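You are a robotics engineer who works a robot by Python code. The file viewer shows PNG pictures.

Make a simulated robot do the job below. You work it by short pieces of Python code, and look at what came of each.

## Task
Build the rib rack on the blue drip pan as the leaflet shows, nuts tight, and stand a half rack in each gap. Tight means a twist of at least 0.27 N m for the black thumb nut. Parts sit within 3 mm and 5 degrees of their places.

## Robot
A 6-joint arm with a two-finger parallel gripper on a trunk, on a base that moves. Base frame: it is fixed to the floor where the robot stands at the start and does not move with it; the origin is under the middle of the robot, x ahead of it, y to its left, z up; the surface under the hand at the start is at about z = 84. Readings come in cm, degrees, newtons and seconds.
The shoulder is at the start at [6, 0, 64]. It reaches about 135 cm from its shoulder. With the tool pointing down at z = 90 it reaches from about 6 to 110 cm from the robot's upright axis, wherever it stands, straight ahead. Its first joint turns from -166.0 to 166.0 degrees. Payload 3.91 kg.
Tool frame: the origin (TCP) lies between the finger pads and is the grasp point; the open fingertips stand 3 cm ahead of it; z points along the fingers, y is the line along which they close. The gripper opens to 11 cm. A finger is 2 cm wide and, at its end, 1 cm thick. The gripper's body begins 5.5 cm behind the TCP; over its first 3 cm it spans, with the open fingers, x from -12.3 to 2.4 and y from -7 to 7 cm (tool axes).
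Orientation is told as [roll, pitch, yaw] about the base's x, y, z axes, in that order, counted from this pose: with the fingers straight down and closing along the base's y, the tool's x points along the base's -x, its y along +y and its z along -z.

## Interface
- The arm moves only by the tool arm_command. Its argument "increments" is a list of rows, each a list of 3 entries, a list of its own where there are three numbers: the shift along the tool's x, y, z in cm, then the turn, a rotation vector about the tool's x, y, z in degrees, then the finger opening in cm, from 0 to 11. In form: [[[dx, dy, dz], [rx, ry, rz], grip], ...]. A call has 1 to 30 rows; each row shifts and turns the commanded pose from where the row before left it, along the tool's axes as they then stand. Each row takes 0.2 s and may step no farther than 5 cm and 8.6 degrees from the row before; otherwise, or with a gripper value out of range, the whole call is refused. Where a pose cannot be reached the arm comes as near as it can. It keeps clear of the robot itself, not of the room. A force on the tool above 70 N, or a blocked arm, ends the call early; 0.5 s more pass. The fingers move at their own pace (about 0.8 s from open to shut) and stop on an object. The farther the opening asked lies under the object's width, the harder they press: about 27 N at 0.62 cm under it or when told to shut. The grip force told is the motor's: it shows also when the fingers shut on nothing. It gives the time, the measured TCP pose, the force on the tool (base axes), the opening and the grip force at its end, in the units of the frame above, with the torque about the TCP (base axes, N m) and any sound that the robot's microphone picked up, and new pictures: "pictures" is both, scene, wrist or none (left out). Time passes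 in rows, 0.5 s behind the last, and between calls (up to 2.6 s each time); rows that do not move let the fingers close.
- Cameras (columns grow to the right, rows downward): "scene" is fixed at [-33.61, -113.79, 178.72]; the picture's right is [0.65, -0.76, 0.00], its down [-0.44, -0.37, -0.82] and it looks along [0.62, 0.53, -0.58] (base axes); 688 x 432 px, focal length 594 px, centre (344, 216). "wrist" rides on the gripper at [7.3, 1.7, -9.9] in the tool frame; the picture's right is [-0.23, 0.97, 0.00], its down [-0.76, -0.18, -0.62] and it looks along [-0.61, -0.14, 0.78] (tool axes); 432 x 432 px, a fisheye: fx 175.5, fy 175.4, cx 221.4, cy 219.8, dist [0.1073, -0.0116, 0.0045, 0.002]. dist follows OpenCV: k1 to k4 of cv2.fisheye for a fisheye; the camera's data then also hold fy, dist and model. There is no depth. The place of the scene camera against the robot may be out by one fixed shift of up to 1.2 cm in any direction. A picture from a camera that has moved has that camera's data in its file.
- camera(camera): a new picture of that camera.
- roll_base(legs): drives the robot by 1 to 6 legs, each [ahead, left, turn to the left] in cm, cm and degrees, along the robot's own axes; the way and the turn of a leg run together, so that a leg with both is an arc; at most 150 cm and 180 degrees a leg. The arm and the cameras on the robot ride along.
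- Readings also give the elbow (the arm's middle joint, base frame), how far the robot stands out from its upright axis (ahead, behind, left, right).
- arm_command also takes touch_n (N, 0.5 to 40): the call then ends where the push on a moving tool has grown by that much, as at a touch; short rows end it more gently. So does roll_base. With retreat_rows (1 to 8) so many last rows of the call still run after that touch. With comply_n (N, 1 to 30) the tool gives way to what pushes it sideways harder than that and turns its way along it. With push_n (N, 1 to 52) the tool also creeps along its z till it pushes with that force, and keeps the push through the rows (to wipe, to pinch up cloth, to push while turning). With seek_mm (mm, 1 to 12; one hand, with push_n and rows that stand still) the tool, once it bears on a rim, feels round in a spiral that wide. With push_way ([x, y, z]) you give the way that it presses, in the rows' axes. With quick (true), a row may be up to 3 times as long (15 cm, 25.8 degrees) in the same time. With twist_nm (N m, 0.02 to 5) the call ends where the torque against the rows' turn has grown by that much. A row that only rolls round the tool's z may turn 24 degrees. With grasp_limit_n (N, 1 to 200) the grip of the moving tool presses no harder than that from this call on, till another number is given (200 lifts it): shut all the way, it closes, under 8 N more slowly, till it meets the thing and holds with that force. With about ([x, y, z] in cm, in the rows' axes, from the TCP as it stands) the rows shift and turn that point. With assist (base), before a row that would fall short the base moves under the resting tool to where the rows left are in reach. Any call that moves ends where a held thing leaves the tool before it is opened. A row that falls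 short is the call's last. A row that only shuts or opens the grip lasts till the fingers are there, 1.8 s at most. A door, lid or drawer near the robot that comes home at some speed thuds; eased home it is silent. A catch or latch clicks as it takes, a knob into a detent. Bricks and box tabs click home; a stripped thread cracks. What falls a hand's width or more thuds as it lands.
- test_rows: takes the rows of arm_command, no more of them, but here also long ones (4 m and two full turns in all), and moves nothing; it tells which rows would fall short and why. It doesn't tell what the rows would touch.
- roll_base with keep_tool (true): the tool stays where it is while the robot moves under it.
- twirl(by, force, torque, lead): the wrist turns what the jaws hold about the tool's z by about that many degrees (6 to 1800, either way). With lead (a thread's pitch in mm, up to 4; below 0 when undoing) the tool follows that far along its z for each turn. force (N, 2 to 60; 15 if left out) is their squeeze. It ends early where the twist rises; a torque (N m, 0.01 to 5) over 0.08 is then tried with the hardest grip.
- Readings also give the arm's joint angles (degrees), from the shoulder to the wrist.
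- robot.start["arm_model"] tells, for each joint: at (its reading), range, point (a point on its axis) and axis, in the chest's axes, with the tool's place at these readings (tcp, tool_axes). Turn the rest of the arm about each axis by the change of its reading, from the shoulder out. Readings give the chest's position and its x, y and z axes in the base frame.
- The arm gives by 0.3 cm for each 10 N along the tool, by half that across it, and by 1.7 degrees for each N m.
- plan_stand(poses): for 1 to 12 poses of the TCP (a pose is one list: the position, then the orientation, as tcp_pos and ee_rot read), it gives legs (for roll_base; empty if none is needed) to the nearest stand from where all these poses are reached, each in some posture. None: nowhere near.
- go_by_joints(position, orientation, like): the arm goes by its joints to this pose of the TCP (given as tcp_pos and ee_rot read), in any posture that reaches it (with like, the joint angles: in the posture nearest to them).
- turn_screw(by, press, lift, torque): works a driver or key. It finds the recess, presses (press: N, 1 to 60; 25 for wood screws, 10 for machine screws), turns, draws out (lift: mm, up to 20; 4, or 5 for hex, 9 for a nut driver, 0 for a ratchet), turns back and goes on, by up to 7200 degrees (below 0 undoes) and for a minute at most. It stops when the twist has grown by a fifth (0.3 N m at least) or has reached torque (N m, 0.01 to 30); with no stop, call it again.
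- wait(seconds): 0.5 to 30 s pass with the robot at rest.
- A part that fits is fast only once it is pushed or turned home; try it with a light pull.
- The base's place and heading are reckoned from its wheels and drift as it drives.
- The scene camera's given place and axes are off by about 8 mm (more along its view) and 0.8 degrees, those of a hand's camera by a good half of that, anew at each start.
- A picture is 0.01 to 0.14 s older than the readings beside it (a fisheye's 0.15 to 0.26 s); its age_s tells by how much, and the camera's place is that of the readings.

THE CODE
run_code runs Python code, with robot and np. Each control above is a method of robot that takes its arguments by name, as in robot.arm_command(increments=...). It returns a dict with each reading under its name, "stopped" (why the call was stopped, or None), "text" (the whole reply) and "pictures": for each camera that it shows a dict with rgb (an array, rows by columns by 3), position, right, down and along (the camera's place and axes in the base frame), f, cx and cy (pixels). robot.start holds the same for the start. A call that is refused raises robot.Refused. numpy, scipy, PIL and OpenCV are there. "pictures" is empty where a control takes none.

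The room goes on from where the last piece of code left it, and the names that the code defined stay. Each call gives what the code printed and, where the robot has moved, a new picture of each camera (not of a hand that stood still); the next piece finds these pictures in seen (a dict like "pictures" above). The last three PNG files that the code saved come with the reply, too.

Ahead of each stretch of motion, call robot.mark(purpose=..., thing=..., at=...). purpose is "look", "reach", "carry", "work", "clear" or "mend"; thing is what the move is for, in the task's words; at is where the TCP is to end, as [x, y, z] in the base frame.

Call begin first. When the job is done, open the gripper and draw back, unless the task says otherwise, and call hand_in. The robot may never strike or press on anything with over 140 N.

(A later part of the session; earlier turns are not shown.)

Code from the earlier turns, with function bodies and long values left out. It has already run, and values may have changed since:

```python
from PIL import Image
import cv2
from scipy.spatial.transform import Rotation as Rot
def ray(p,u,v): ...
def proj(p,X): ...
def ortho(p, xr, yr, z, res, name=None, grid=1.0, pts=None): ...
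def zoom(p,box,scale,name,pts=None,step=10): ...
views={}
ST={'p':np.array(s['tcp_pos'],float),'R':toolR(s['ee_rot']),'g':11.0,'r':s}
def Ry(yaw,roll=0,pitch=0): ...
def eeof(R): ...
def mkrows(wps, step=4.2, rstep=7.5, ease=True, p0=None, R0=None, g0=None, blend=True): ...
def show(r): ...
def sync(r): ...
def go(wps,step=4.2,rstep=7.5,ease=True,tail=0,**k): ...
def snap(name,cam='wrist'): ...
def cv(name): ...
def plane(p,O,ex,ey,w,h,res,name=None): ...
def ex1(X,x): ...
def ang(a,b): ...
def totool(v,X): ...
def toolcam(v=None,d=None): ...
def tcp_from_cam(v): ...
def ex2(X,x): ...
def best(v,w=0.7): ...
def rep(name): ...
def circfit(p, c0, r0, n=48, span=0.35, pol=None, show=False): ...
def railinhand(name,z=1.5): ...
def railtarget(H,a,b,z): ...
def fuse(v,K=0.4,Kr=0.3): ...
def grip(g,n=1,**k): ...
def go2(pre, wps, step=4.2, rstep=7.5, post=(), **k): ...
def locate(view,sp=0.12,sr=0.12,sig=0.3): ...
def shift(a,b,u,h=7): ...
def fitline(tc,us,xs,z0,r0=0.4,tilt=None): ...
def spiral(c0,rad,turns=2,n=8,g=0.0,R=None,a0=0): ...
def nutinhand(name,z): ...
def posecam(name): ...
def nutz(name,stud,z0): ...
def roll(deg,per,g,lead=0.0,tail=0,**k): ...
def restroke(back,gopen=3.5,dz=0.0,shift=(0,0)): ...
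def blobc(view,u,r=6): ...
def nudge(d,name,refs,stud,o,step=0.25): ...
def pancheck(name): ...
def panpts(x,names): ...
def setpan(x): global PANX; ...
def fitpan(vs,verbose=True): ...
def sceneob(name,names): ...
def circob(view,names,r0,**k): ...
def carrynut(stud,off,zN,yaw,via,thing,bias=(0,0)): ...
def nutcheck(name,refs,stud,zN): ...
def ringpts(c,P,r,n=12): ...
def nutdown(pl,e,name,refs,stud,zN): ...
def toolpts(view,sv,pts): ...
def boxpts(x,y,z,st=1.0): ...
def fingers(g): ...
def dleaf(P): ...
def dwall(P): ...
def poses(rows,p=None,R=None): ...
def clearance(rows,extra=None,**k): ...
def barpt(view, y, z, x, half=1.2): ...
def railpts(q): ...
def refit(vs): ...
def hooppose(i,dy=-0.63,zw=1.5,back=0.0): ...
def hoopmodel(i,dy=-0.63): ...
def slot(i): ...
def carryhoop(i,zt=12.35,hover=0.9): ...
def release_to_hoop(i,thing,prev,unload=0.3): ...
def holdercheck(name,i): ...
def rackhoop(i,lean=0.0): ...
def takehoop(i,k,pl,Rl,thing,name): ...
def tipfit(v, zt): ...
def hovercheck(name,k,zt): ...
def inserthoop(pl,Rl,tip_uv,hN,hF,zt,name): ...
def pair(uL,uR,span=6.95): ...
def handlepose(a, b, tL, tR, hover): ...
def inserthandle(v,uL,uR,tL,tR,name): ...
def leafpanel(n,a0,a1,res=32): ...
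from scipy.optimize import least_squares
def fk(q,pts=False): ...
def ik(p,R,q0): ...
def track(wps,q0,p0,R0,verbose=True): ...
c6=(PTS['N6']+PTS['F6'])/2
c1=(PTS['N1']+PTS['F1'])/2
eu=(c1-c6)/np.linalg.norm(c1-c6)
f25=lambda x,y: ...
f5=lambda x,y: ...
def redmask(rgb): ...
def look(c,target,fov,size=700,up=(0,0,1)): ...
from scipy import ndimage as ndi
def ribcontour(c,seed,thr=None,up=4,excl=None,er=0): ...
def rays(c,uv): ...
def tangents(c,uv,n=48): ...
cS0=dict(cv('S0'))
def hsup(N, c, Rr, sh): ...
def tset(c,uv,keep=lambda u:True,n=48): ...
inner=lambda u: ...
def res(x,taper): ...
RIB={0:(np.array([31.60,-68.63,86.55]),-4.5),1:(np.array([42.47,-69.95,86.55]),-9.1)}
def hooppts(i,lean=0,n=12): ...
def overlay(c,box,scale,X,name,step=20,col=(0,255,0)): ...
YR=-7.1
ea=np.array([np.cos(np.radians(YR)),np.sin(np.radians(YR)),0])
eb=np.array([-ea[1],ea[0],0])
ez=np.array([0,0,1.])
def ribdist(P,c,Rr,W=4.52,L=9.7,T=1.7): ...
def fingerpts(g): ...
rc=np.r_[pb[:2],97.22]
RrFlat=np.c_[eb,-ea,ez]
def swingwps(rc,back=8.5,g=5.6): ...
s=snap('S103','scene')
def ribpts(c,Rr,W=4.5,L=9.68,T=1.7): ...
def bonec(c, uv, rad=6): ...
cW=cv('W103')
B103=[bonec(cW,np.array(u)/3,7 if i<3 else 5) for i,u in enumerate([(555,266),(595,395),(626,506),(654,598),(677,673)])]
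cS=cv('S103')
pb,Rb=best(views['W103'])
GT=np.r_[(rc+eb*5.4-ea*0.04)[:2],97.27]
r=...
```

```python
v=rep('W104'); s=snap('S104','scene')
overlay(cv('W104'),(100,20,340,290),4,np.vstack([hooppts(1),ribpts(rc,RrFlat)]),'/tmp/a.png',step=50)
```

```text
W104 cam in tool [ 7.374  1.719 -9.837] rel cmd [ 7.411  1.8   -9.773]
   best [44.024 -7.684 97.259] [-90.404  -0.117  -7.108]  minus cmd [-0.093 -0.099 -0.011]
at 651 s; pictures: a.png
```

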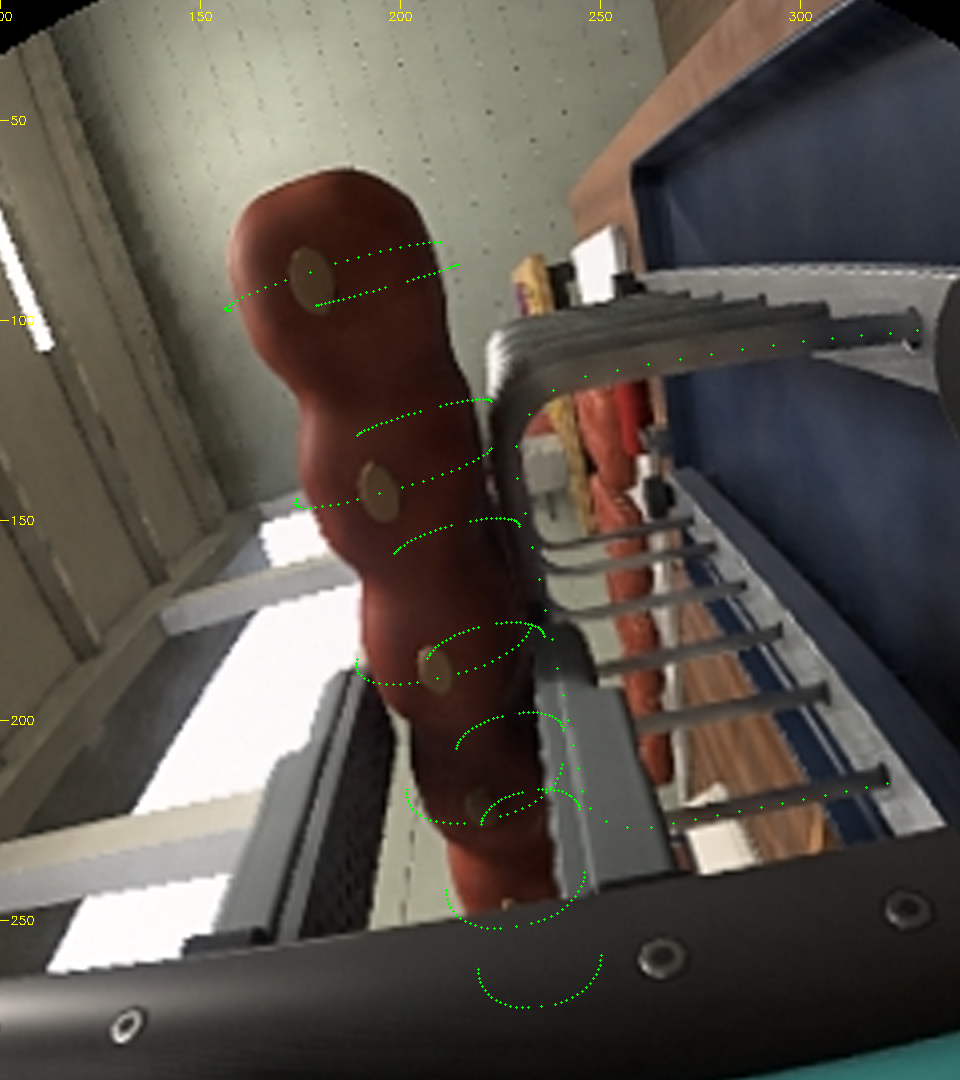

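```python
cR=(c1+c6)/2
def barmap(c,name,u0=-14,u1=14,res=44,marks=True):
    # columns: along the rails (left = +), rows: along the hoops; plane of the top bars
    O=np.r_[cR[:2],95.25]+eu*u1+ea*7
    im=np.ascontiguousarray(plane(c,O,-eu,-ea,u1-u0,14,res))
    for i in range(1,7):
        uu=((slot(i)[0]-cR)@eu); col=int(round((u1-uu)*res))
        if 0<=col<im.shape[1]:
            for r0 in range(0,im.shape[0],40): cv2.line(im,(col,r0),(col,r0+10),(0,255,0),1)
            cv2.putText(im,str(i),(col+4,16),0,0.6,(0,255,0),1)
    if name: Image.fromarray(im).save(name)
    return im
Image.fromarray(np.vstack([barmap(cv('W102'),None,-13,5,60),barmap(cv('S103'),None,-13,5,60)])).save('/tmp/a.png')
```

```text
at 651 s; pictures: a.png
```

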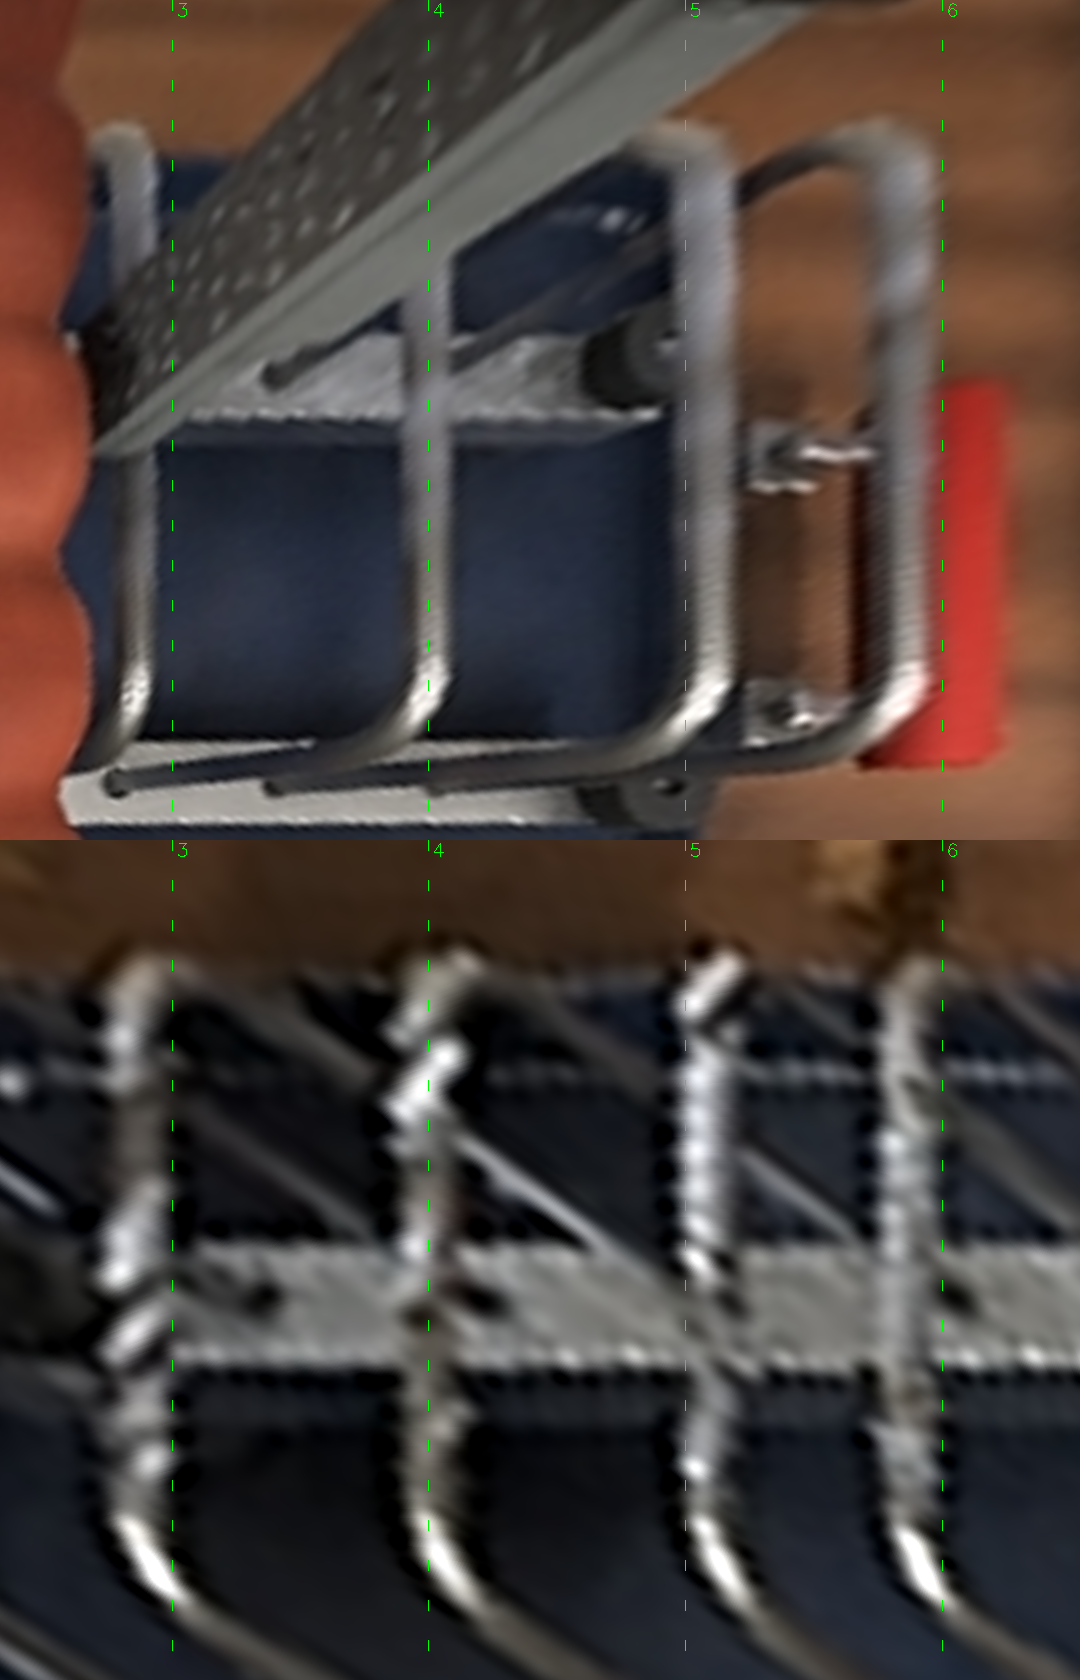

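```python
DB=9.88
def gapc(i): return np.r_[((slot(i)[0]+slot(i+1)[0])/2)[:2],0]
def Bpose(i,u,z,phi,dl=0.0):
    R=Ry(YR,phi); return gapc(i)+eb*u+ez*z+ea*dl-R@np.array([0,0,DB]),R
def upwps(i,u,z,phi):
    p0=ST['p']; pe,Re=Bpose(i,u,z,phi); w=[(p0+[0,0,1.8],Ry(YR,-90),0.0)]
    for f,ph in [(0.18,-70),(0.42,-45),(0.68,-20)]:
        a=np.radians(90+ph); q=p0+(pe-p0)*f; q[2]=97.4+DB*np.sin(a)+1.63*np.cos(a); w.append((q,Ry(YR,ph),0.0))
    if phi>5:
        q=p0+(pe-p0)*0.88; q[2]=97.4+DB+0.2; w.append((q,Ry(YR,4),0.0))
    return w+[(pe,Re,0.0)]
ribT=np.array([[a,b,c] for a in(-9.7,0,9.7) for b in(-1.63,1.63) for c in(0.85,DB)])
pb,Rb=best(views['W104']); ST['p']=ST['p']+0.6*(pb-ST['p']); ST['R']=Rot.from_matrix(np.array([ST['R'],Rb])).mean().as_matrix()
wps=upwps(5,0.69,97.0,20); rows,_,_,_=mkrows(wps,2.4,6.5)
print([round((p_+ribT@R_.T)[:,2].min(),1) for p_,R_,g_ in poses(rows)]); clearance(rows,extra=ribT)
Q=track(wps,np.array(ST['r']['joint angles']),ST['p'],ST['R'])
```

```text
[np.float64(96.8), np.float64(97.4), np.float64(97.4), np.float64(97.4), np.float64(97.3), np.float64(97.2), np.float64(97.3), np.float64(97.4), np.float64(97.3), np.float64(97.2), np.float64(97.2), np.float64(97.4), np.float64(97.3), np.float64(97.3), np.float64(97.5), np.float64(97.5), np.float64(97.0), np.float64(96.6), np.float64(96.4)]
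rows 19 min leaflet 15.3 (row 0) wall 34.9 lowest 91.4
end [ 50.  -7.   0.  99.  15. 101. -42.] min [-17. -20.   0.  99. -77.  83. -42.] max [ 50.  -7.   0. 132.  15. 111.  34.]
at 651 s; pictures: none, as the robot has not moved
```

```python
robot.mark(purpose='carry',thing='first half rack',at=Bpose(5,0,88.85,0)[0].tolist())
r=go(wps,2.0,6.0,tail=2)
```

```text
t 656.4 tcp [40.78, -33.68, 106.11] rot [19.6, 0.0, -7.2] F [-0.1, -0.2, -4.5] T [-0.1, 0.01, -0.01] gap 3.19 gf 26.9 stop None
   > mean force: [0.03, 0.17, -4.72]
   > joints allow a turn about the tool's z of: [210.0, -120.0]
   err [ 0.113 -0.249 -0.174] [-0.397  0.05  -0.1  ] joints [50.1, -6.8, 0.0, 99.3, 14.5, 100.6, -42.0]
at 656 s; pictures: scene, wrist
```

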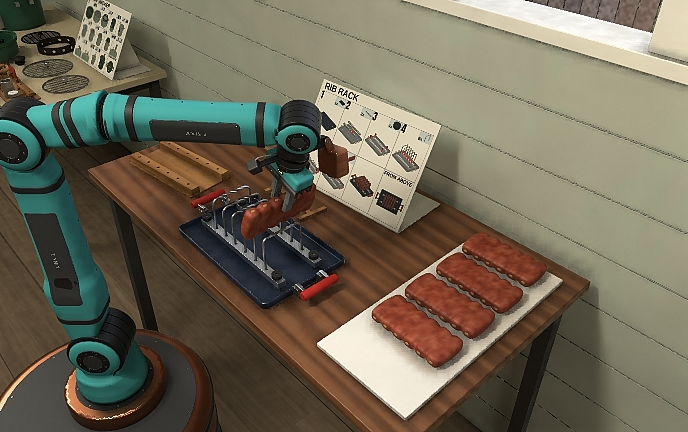

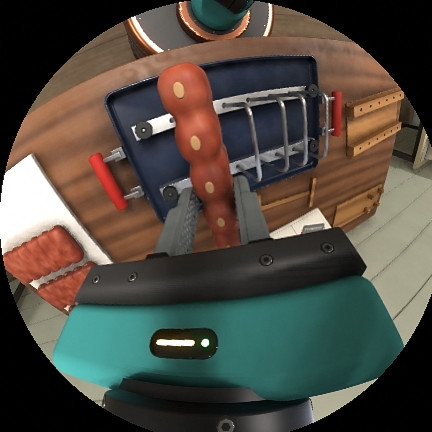

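```python
v=rep('W105'); s=snap('S105','scene'); pb,Rb=best(v)
LEAN={1:0.3,2:0.1,3:0.63,4:0.0,5:-0.35,6:0.65}
def heldpts(p,R): return ribpts(p+R@np.array([0,0,DB-4.5]),R@np.array([[0,1,0],[0,0,1],[1,0,0.]]),T=1.63)
def hoops(ii=range(1,7)): return np.vstack([hooppts(i,LEAN[i]) for i in ii])
overlay(cv('W105'),(80,20,380,290),4,np.vstack([hoops((4,5,6)),heldpts(pb,Rb)]),'/tmp/a.png',step=50)
overlay(cv('S105'),(210,170,340,290),9,np.vstack([hoops((4,5,6)),heldpts(pb,Rb)]),'/tmp/b.png',step=20)
def Bnow(v,i):
    p,R=best(v); B=p+R@np.array([0,0,DB])-gapc(i); print('B u %.2f along %.2f z %.2f'%(B@eb,B@ea,B[2]),eeof(R)); return B
Bnow(v,5)
```

```text
W105 cam in tool [ 7.477  1.801 -9.857] rel cmd [ 7.337  1.603 -9.756]
   best [ 40.678 -33.583 106.09 ] [19.609  0.03  -7.194]  minus cmd [ 0.01  -0.153 -0.194]
B u 0.48 along 0.03 z 96.78 [19.609  0.03  -7.194]
at 656 s; pictures: a.png, b.png
```

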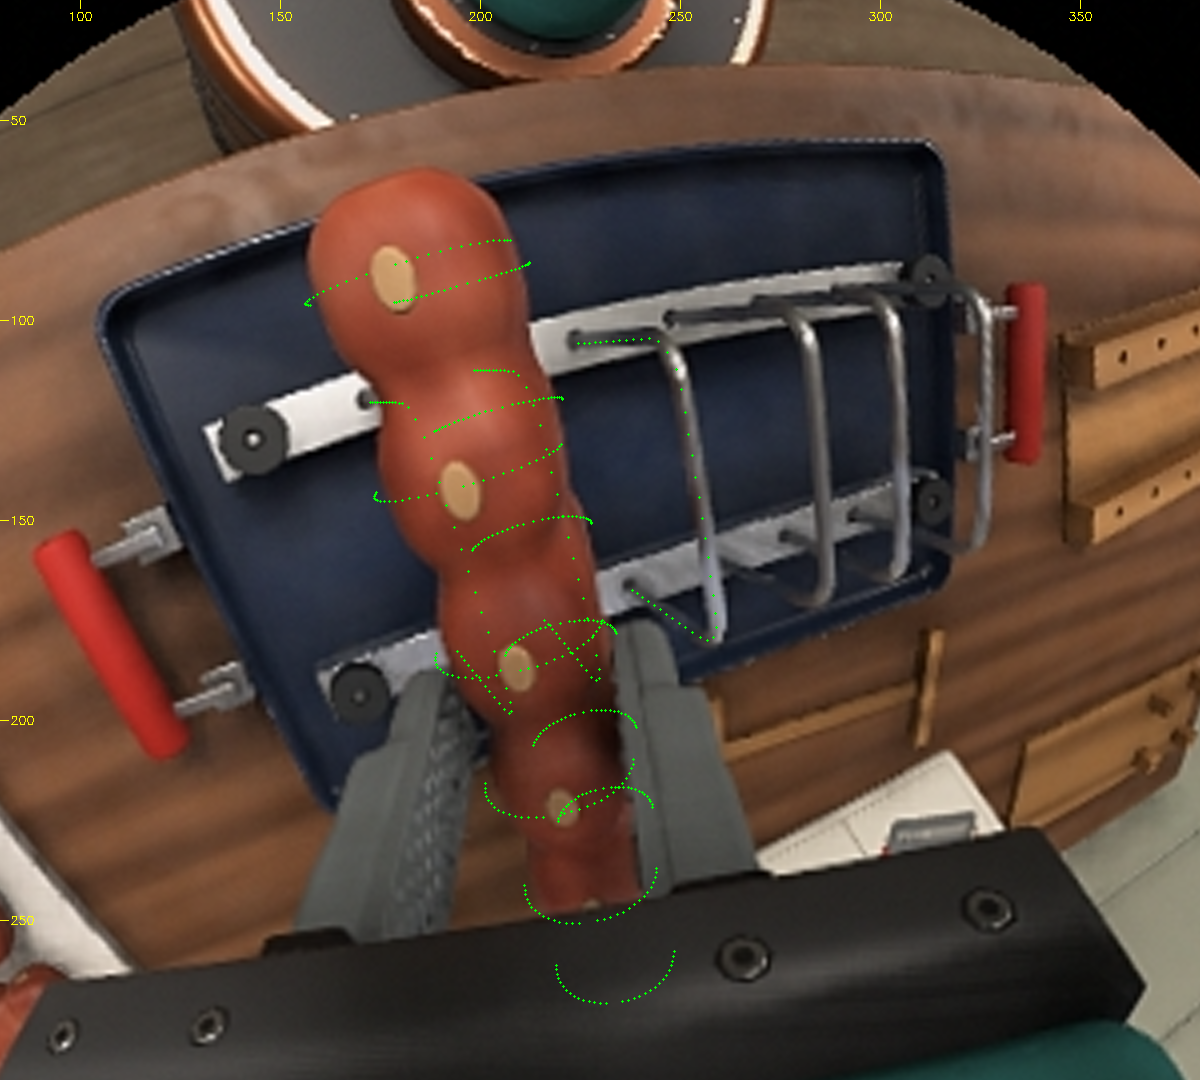

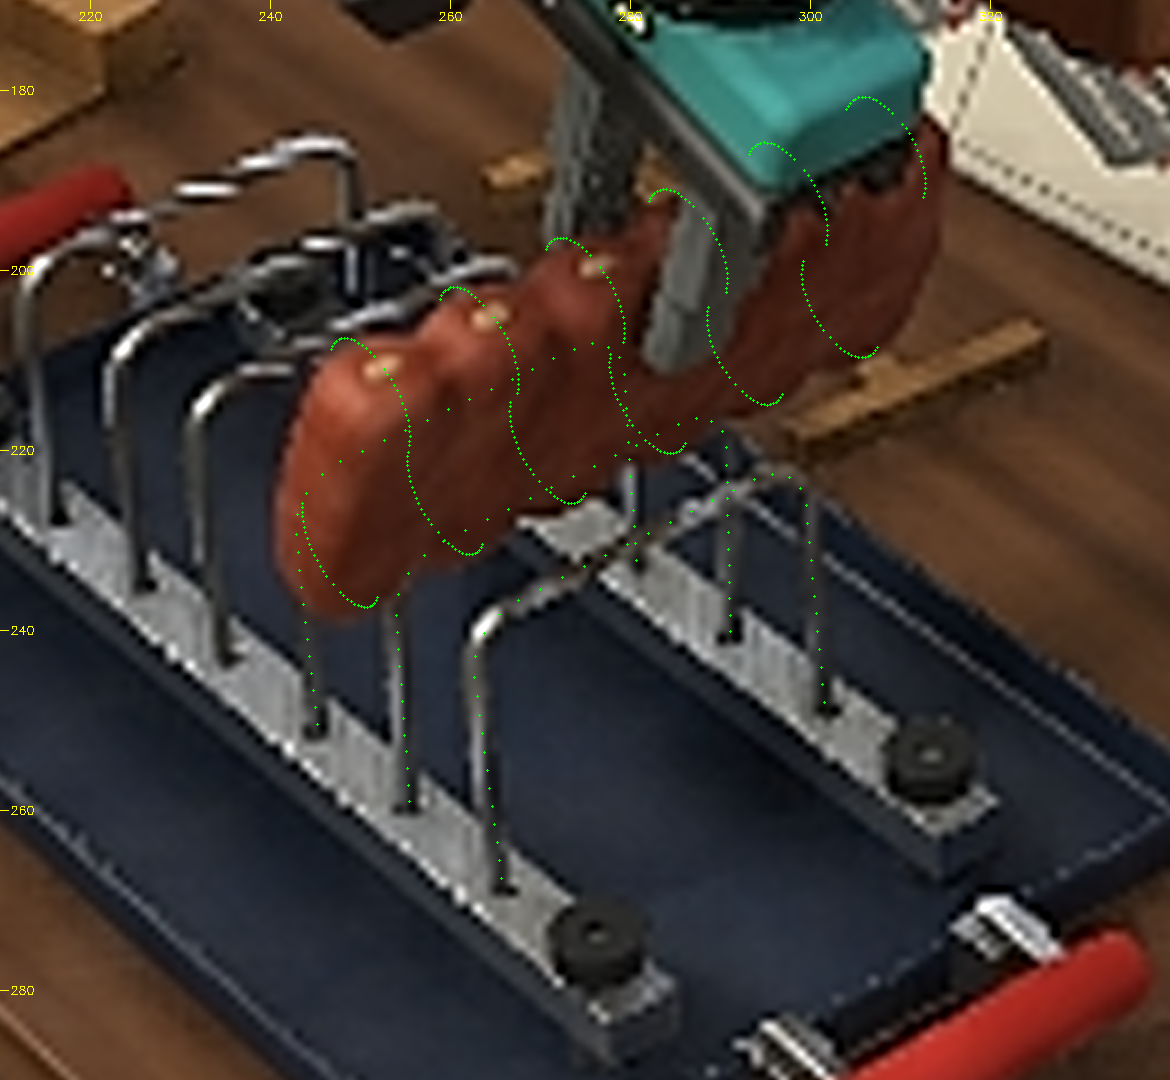

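```python
def inhand(name,guess=[(178.5,89.5),(195,142.5),(209,187),(220.5,222)]):
    v=views[name]; c=toolcam(v); c['rgb']=v['rgb']
    U=np.array([bonec(c,np.array(u),(10,9,7,6)[i]) for i,u in enumerate(guess)]); ls=np.array([2.5,1.5,0.5,-0.5])*3.17
    def f(x): 
        P=np.c_[x[0]+ls*np.cos(x[3]),x[1]+ls*x[4],x[2]+ls*np.sin(x[3])]; return np.r_[(proj(c,P)-U).ravel()]
    s=least_squares(f,[0,0,0.9,0,0]); x=s.x
    print('top edge centre in tool',np.round(x[:3],2),'pitch %.2f yaw %.2f'%(np.degrees(x[3]),np.degrees(x[4])),'rms %.2f'%np.sqrt(np.mean(s.fun**2)))
    s2=least_squares(lambda y:f([y[0],y[1],y[2],0,y[3]]),[0,0,0.9,0]); print('   with no pitch',np.round(s2.x[:3],2),'rms %.2f'%np.sqrt(np.mean(s2.fun**2)))
    return x
inhand('W104'); inhand('W105')
barmap(cv('W105'),'/tmp/a.png',-8,13,56);
```

```text
top edge centre in tool [-0.08  0.    1.04] pitch -0.26 yaw -0.34 rms 0.05
   with no pitch [-0.08  0.    1.03] rms 0.06
top edge centre in tool [-0.05  0.05  1.  ] pitch 0.28 yaw -0.41 rms 0.04
   with no pitch [-0.05  0.05  1.01] rms 0.06
at 656 s; pictures: a.png
```

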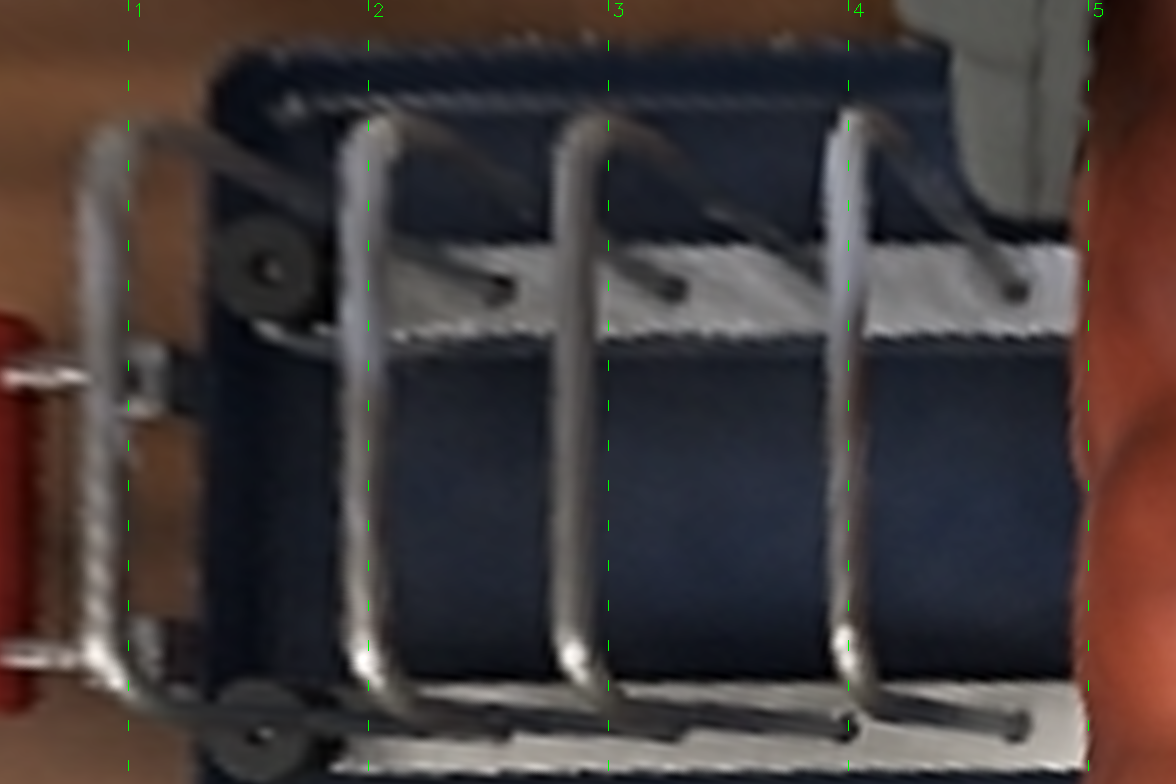

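```python
DB=9.98; LEAN.update({1:0.5,2:0.05,3:0.6})
ST['p']=ST['p']+0.6*(pb-ST['p']); ST['R']=Rot.from_matrix(np.array([ST['R'],Rb])).mean().as_matrix()
dl=-0.05
wps=[(*Bpose(5,0.62,95.55,20,dl),0.0),(*Bpose(5,-0.19,95.42,20,dl),0.0),(*Bpose(5,-0.25,94.5,12,dl),0.0),(*Bpose(5,-0.1,93.0,0,dl),0.0),(*Bpose(5,0,91.5,0,dl),0.0)]
r=go(wps,0.4,2.5,ease=False,touch_n=5,tail=2)
```

```text
t 661.5 tcp [41.01, -30.64, 101.63] rot [0.2, 0.1, -6.8] F [0.0, 0.0, -5.6] T [0.0, 0.04, 0.0] gap 3.19 gf 26.5 stop None
   > mean force: [0.29, 0.14, -5.36]
   > joints allow a turn about the tool's z of: [200.0, -130.0]
   err [0.06  0.116 0.15 ] [0.211 0.075 0.3  ] joints [41.5, -12.7, 0.0, 108.1, 0.3, 84.8, -34.8]
at 662 s; pictures: scene, wrist
```

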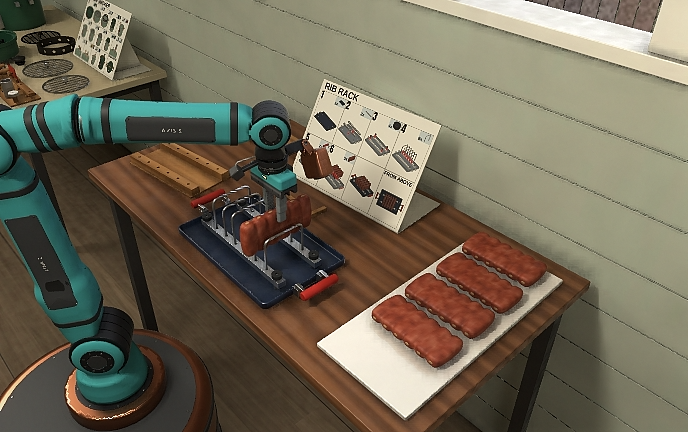

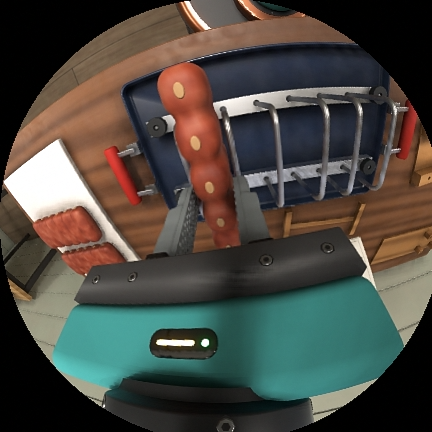

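```python
v=rep('W106'); s=snap('S106','scene'); pb,Rb=best(v); Bnow(v,5); inhand('W106')
LEAN.update({5:-0.2,6:-0.3})
overlay(cv('W106'),(80,20,380,290),4,np.vstack([hoops((4,5,6))]),'/tmp/a.png',step=50)
overlay(cv('S106'),(210,170,340,290),9,np.vstack([hoops((4,5,6))]),'/tmp/b.png',step=20)
```

```text
W106 cam in tool [ 7.413  1.671 -9.931] rel cmd [  7.359   1.72  -10.1  ]
   best [ 40.944 -30.651 101.638] [ 0.243  0.088 -6.839]  minus cmd [-0.006  0.105  0.158]
B u 0.15 along -0.08 z 91.66 [ 0.243  0.088 -6.839]
top edge centre in tool [-0.05  0.03  1.01] pitch 0.14 yaw -0.37 rms 0.03
   with no pitch [-0.05  0.03  1.01] rms 0.04
at 662 s; pictures: a.png, b.png
```

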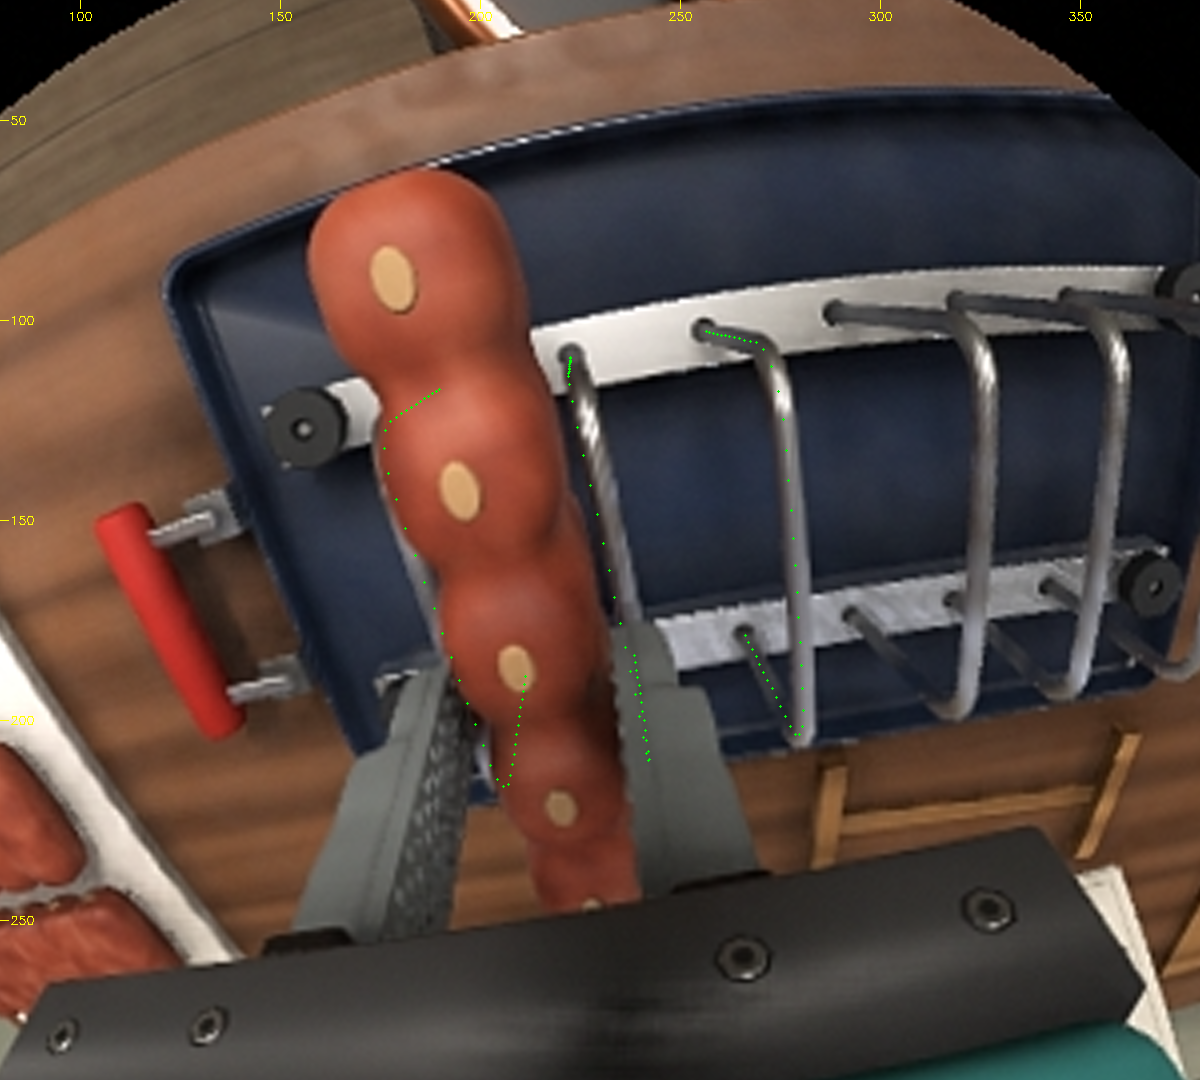

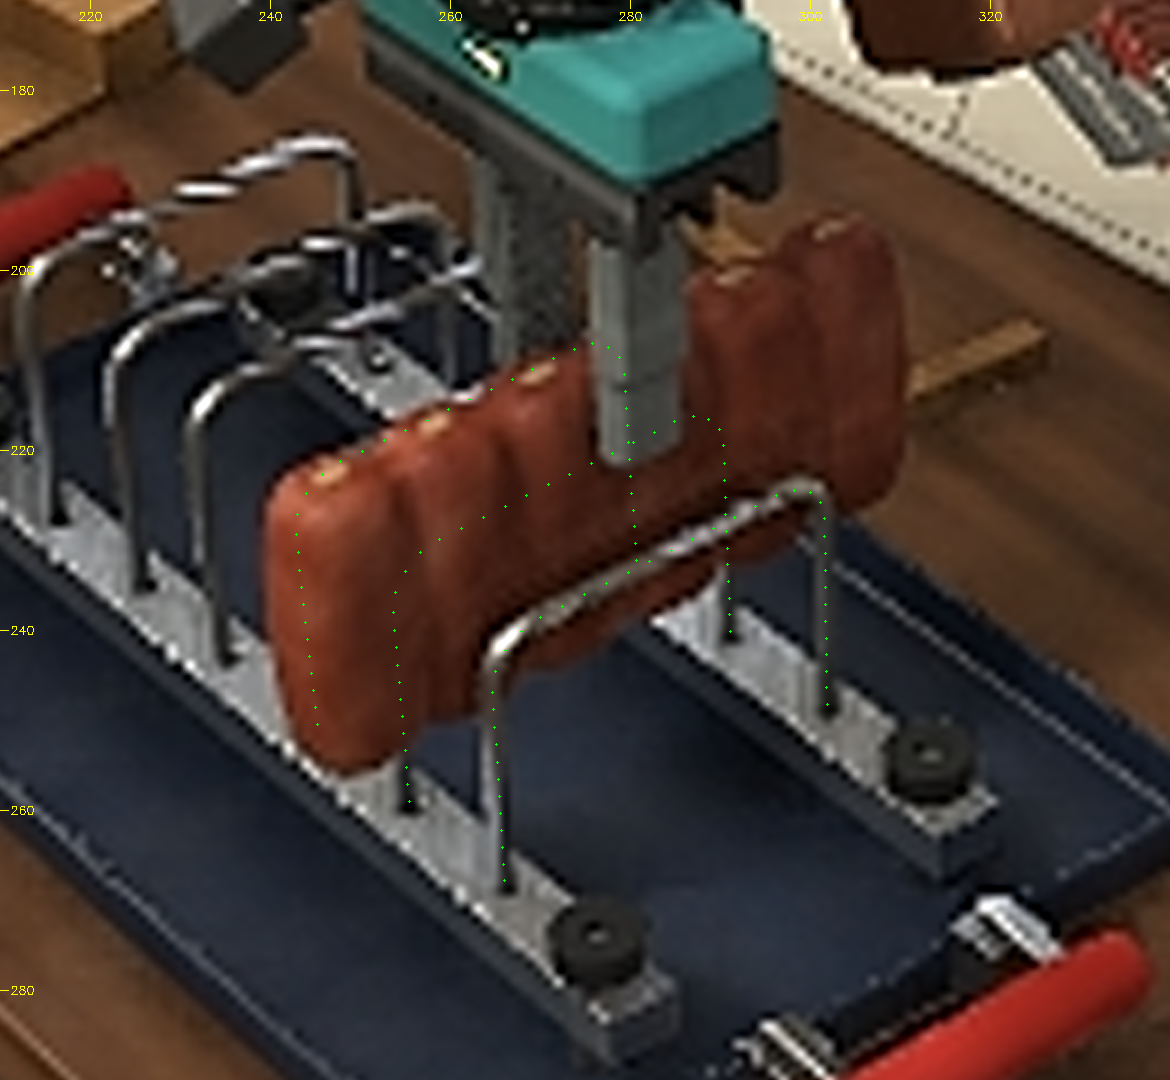

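```python
ST['p']=ST['p']+0.7*(pb-ST['p']); ST['R']=Rot.from_matrix(np.array([ST['R'],Rb])).mean().as_matrix()
r=go([(*Bpose(5,0,88.8,0,dl),0.0)],0.5,2.5,ease=False,touch_n=4,tail=1)
v=rep('W107'); Bnow(v,5)
r=grip(0.0,4,grasp_limit_n=2.0)
```

```text
t 663.2 tcp [40.99, -30.71, 98.92] rot [0.5, 0.1, -7.3] F [-0.1, 0.3, -5.3] T [0.0, 0.02, 0.0] gap 3.19 gf 26.6 stop None
   > joints allow a turn about the tool's z of: [200.0, -130.0]
   err [0.04  0.046 0.14 ] [ 0.509  0.037 -0.2  ] joints [41.5, -12.5, 0.0, 110.8, 0.3, 82.0, -34.3]
W107 cam in tool [ 7.409  1.599 -9.874] rel cmd [  7.353   1.589 -10.04 ]
   best [ 40.916 -30.783  98.888] [ 0.433  0.107 -7.337]  minus cmd [-0.034 -0.027  0.108]
B u 0.04 along -0.10 z 88.91 [ 0.433  0.107 -7.337]
t 664.5 tcp [40.99, -30.7, 98.94] rot [0.1, -0.1, -7.3] F [0.5, -0.8, -0.2] T [-0.03, -0.02, 0.0] gap 2.24 gf 0.2 stop stopped in row 4: the held thing left the tool; the commanded pose is now the measured one
   > mean force: [-0.11, -0.11, -3.66]
   > joints allow a turn about the tool's z of: [200.0, -130.0]
   > stopped in row 4: the held thing left the tool; the commanded pose is now the measured one
at 665 s; pictures: scene, wrist
```

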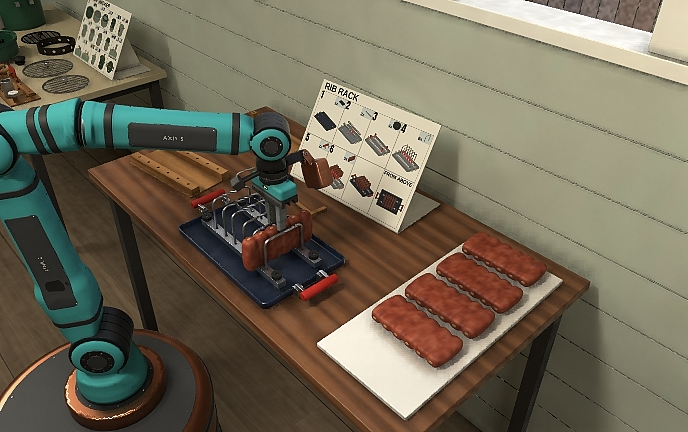

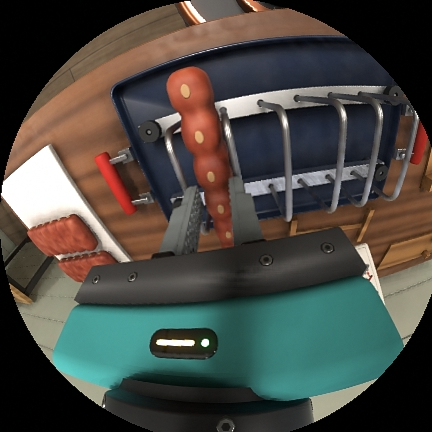

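```python
sync(r); v=rep('W108'); s=snap('S108','scene'); pb,Rb=best(v)
def standpts(i,u=0,al=0): return ribpts(gapc(i)+ez*91.4+eb*u+ea*al,np.c_[ez,ea,eb],T=1.63)
def bones(i,z=95.88): return np.array([gapc(i)+ez*z+ea*l for l in (np.arange(6)-2.5)*3.17])
overlay(cv('W108'),(80,20,380,290),4,np.vstack([bones(5),hoops((4,5,6))]),'/tmp/a.png',step=50)
overlay(cv('S108'),(210,190,340,300),9,np.vstack([standpts(5),bones(5)]),'/tmp/b.png',step=20)
def ribtop(name,i,ks=(0,1,2,3),z=95.88,rad=(9,8,6,5,4,4),guess=None):
    c=cv(name); P0=bones(i,z)[list(ks)]; U0=proj(c,P0) if guess is None else np.array(guess)
    U=np.array([bonec(c,u,rad[k]) for k,u in zip(ks,U0)]); ls=(np.array(ks)-2.5)*3.17
    def f(x): return (proj(c,P0+ea*x[0]+np.outer(x[1]+ls*x[3],eb)+ez*x[2])-U).ravel()
    s=least_squares(f,[0,0,0,0]); x=s.x
    print('gap',i,'top edge: along %.2f u %.2f z %.2f yaw %.2f rms %.2f'%(x[0],x[1],z+x[2],np.degrees(x[3]),np.sqrt(np.mean(s.fun**2)))); return x
ribtop('W108',5)
```

```text
W108 cam in tool [  7.359   1.643 -10.01 ] rel cmd [  7.359   1.643 -10.01 ]
   best [ 40.959 -30.744  99.006] [ 0.056 -0.124 -7.328]  minus cmd [-0.031 -0.044  0.066]
gap 5 top edge: along 0.03 u 0.01 z 96.19 yaw -0.16 rms 0.05
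at 665 s; pictures: a.png, b.png
```

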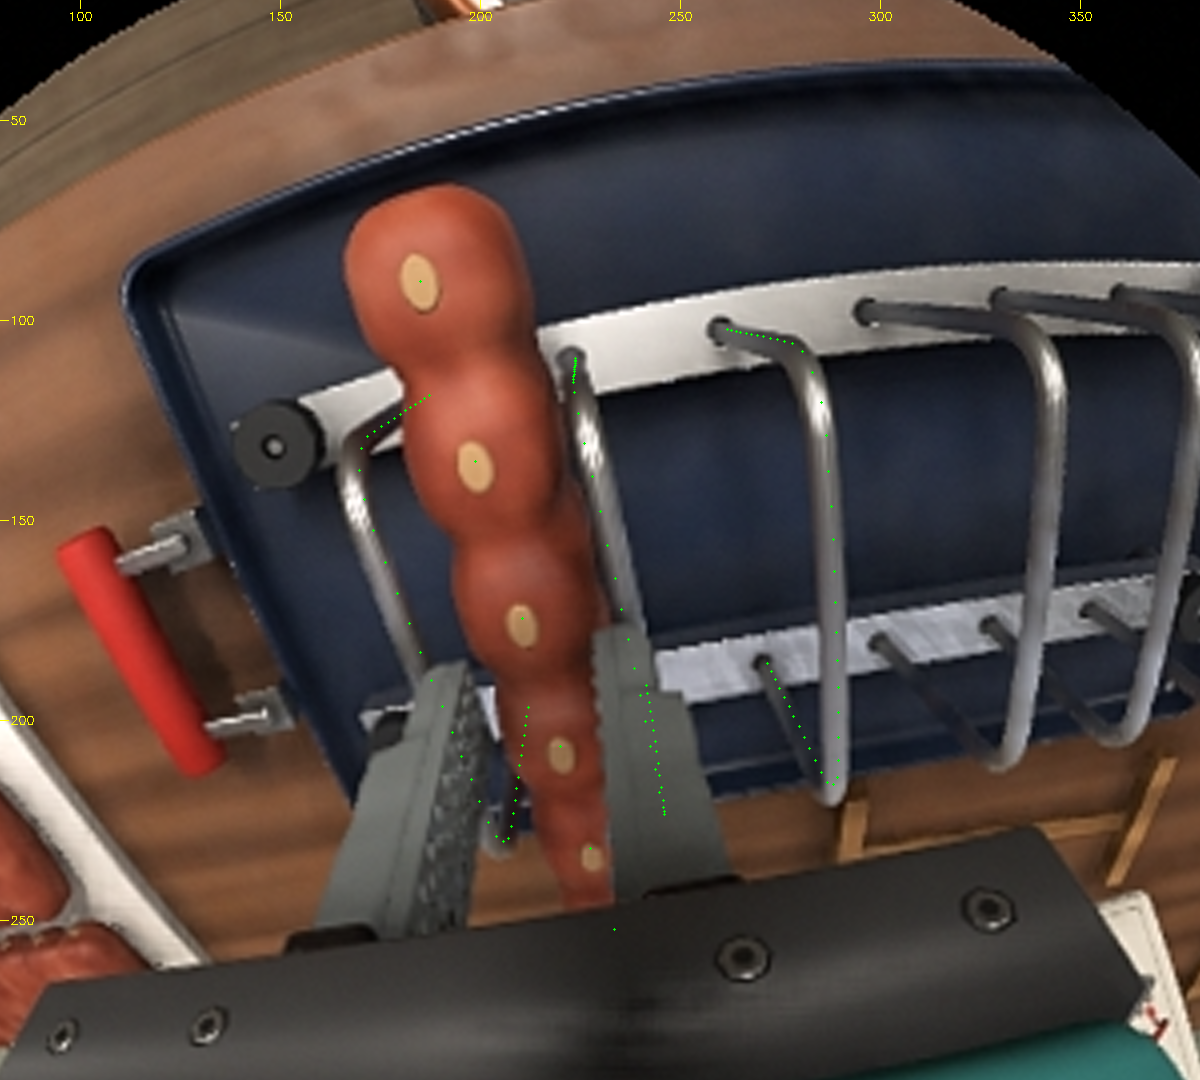

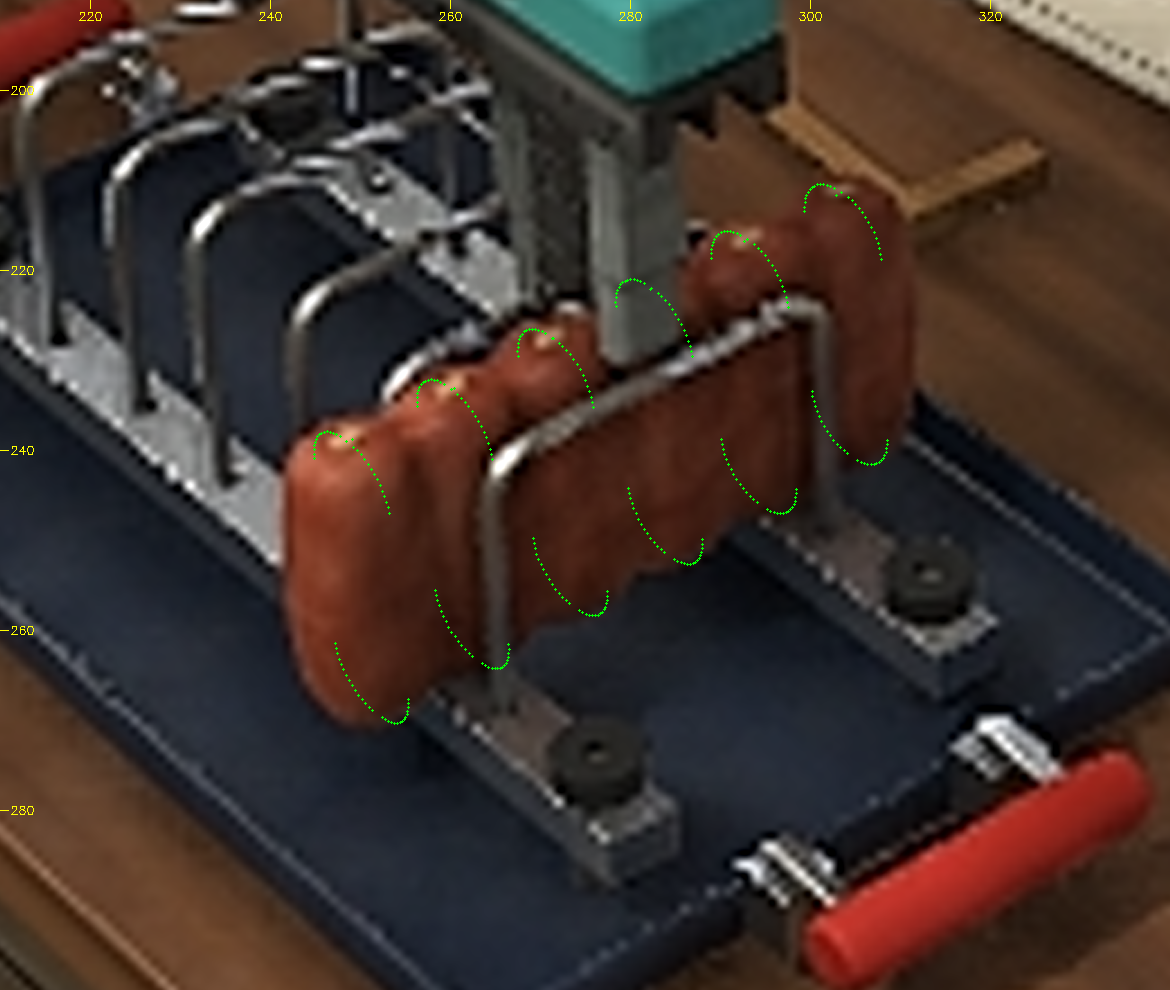

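```python
SH=np.array([4.47,9.68,1.8,1.9,1.9,1.25,1.8])
def fitrib(sets,c0,yaw0,offs=None,z=86.55):
    def f(x):
        Rr=Rot.from_euler('z',x[2],degrees=True).as_matrix()
        return np.concatenate([hsup(N,np.r_[x[:2],z]+(0 if offs is None else offs[k]),Rr,SH)-d for k,(N,d) in enumerate(sets)])
    s=least_squares(f,[c0[0],c0[1],yaw0],loss='soft_l1',f_scale=0.05); return np.r_[s.x[:2],z],s.x[2],np.sqrt(np.mean(s.fun**2))
for i,P in enumerate([(31.6,-68.6),(42.5,-70),(53.2,-71),(64,-72.3),(75,-72.7)]):
    uv=ribcontour(cS0,proj(cS0,np.r_[P,88.]),thr=0.24); c,yw,e=fitrib([tset(cS0,uv)],P,-5,[np.array([0.2,0.18,0])]); print(i,c,round(yw,1),round(e,2),len(uv))
    if i>1: RIB[i]=(c,yw)
```

```text
0 [ 31.63  -68.588  86.55 ] -4.7 0.11 905
1 [ 42.592 -69.846  86.55 ] -9.4 0.14 857
2 [ 53.508 -71.126  86.55 ] -6.7 0.14 844
3 [ 64.393 -72.42   86.55 ] -8.7 0.15 840
4 [ 76.079 -72.695  86.55 ] -5.0 0.15 845
at 665 s; pictures: none, as the robot has not moved
```

```python
for i in (2,3,4): RIB[i]=(RIB[i][0]+[-0.08,-0.08,0],RIB[i][1]+0.2)
def torib(i,name,pre=()):
    c,yw=RIB[i]; Hh=np.r_[c[:2],92.4]; RG=Ry(yw-90); p0=ST['p']
    mid=np.array([p0[0]+0.6*(c[0]-p0[0]),-54.0,101.0])
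    wps=[(p0+[0,-0.3,2.6],Ry(YR-3),9.95),(mid,Ry(-68),9.95),(Hh+[-0.3,0.8,3.0],RG,9.95),(Hh,RG,9.95)]
    rows,_,_,_=mkrows(wps,4.0,8.0); clearance(rows); return wps
wps=torib(1,'second')
robot.mark(purpose='reach',thing='second half rack',at=np.r_[RIB[1][0][:2],88.6].tolist())
r=go2([3.6],wps,4.0,8.0,post=[9.95],grasp_limit_n=200)
```

```text
rows 14 min leaflet 23.9 (row 0) wall 33.6 lowest 89.4
t 669.0 tcp [42.47, -70.1, 92.58] rot [0.1, 0.0, -99.0] F [-0.6, 0.1, 0.1] T [-0.01, -0.01, -0.01] gap 9.89 gf 0.1 stop None
   > joints allow a turn about the tool's z of: [130.0, -200.0]
at 669 s; pictures: scene, wrist
```

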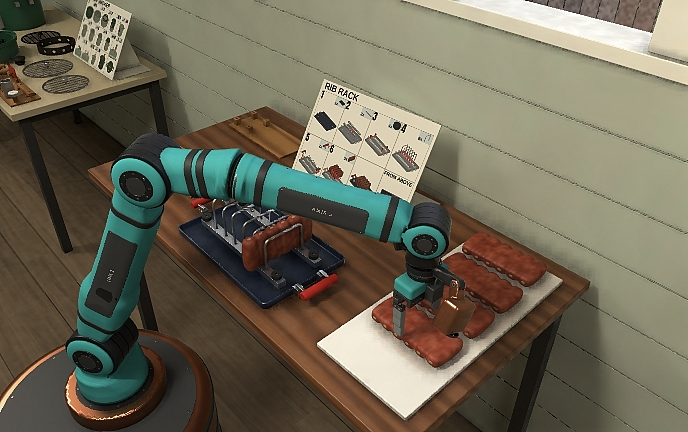

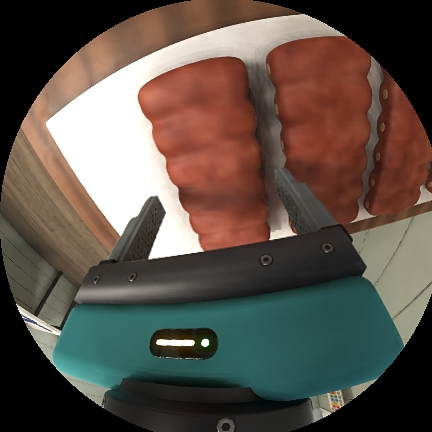

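```python
def ribhover(name,i):
    v=rep(name); pb,Rb=best(v); c=cv(name); c0,y0=RIB[i]
    uv=ribcontour(c,proj(c,c0+[0,3,1.6]))
    keep=lambda u: u[1]<(165 if u[0]>240 else 195)
    cc,yw,e=fitrib([tset(c,uv,keep,96)],c0,y0); print('rib',i,'seen at',cc,round(yw,2),'rms %.2f'%e,'earlier',c0,round(y0,2))
    Rg=Ry(yw-90); G=np.r_[cc[:2],88.6]
    ortho(c,(cc[0]-8,cc[0]+14),(cc[1]-12,cc[1]+12),86.6,30,'/tmp/b.png',grid=2,pts=[G+Rg@np.array([a,b,0]) for a in(-1,1) for b in(-5.98,-4.98,4.98,5.98)])
    return pb,Rb,cc,yw
pb,Rb,cc,yw=ribhover('W109',1)
c_=cv('W97'); print('check on the first rib',fitrib([tset(c_,ribcontour(c_,proj(c_,RIB[0][0]+[0,3,1.6])),lambda u:u[1]<(165 if u[0]>240 else 195),96)],*RIB[0]))
```

```text
W109 cam in tool [ 7.4    1.802 -9.867] rel cmd [  7.255   1.795 -10.05 ]
   best [ 42.552 -70.054  92.541] [  0.13   0.02 -99.01]  minus cmd [ 0.082 -0.104  0.141]
rib 1 seen at [ 42.806 -69.937  86.55 ] -8.17 rms 0.03 earlier [ 42.47 -69.95  86.55] -9.1
check on the first rib (array([ 31.734, -68.512,  86.55 ]), np.float64(-4.228794646439647), np.float64(0.02421595974950297))
at 669 s; pictures: b.png
```

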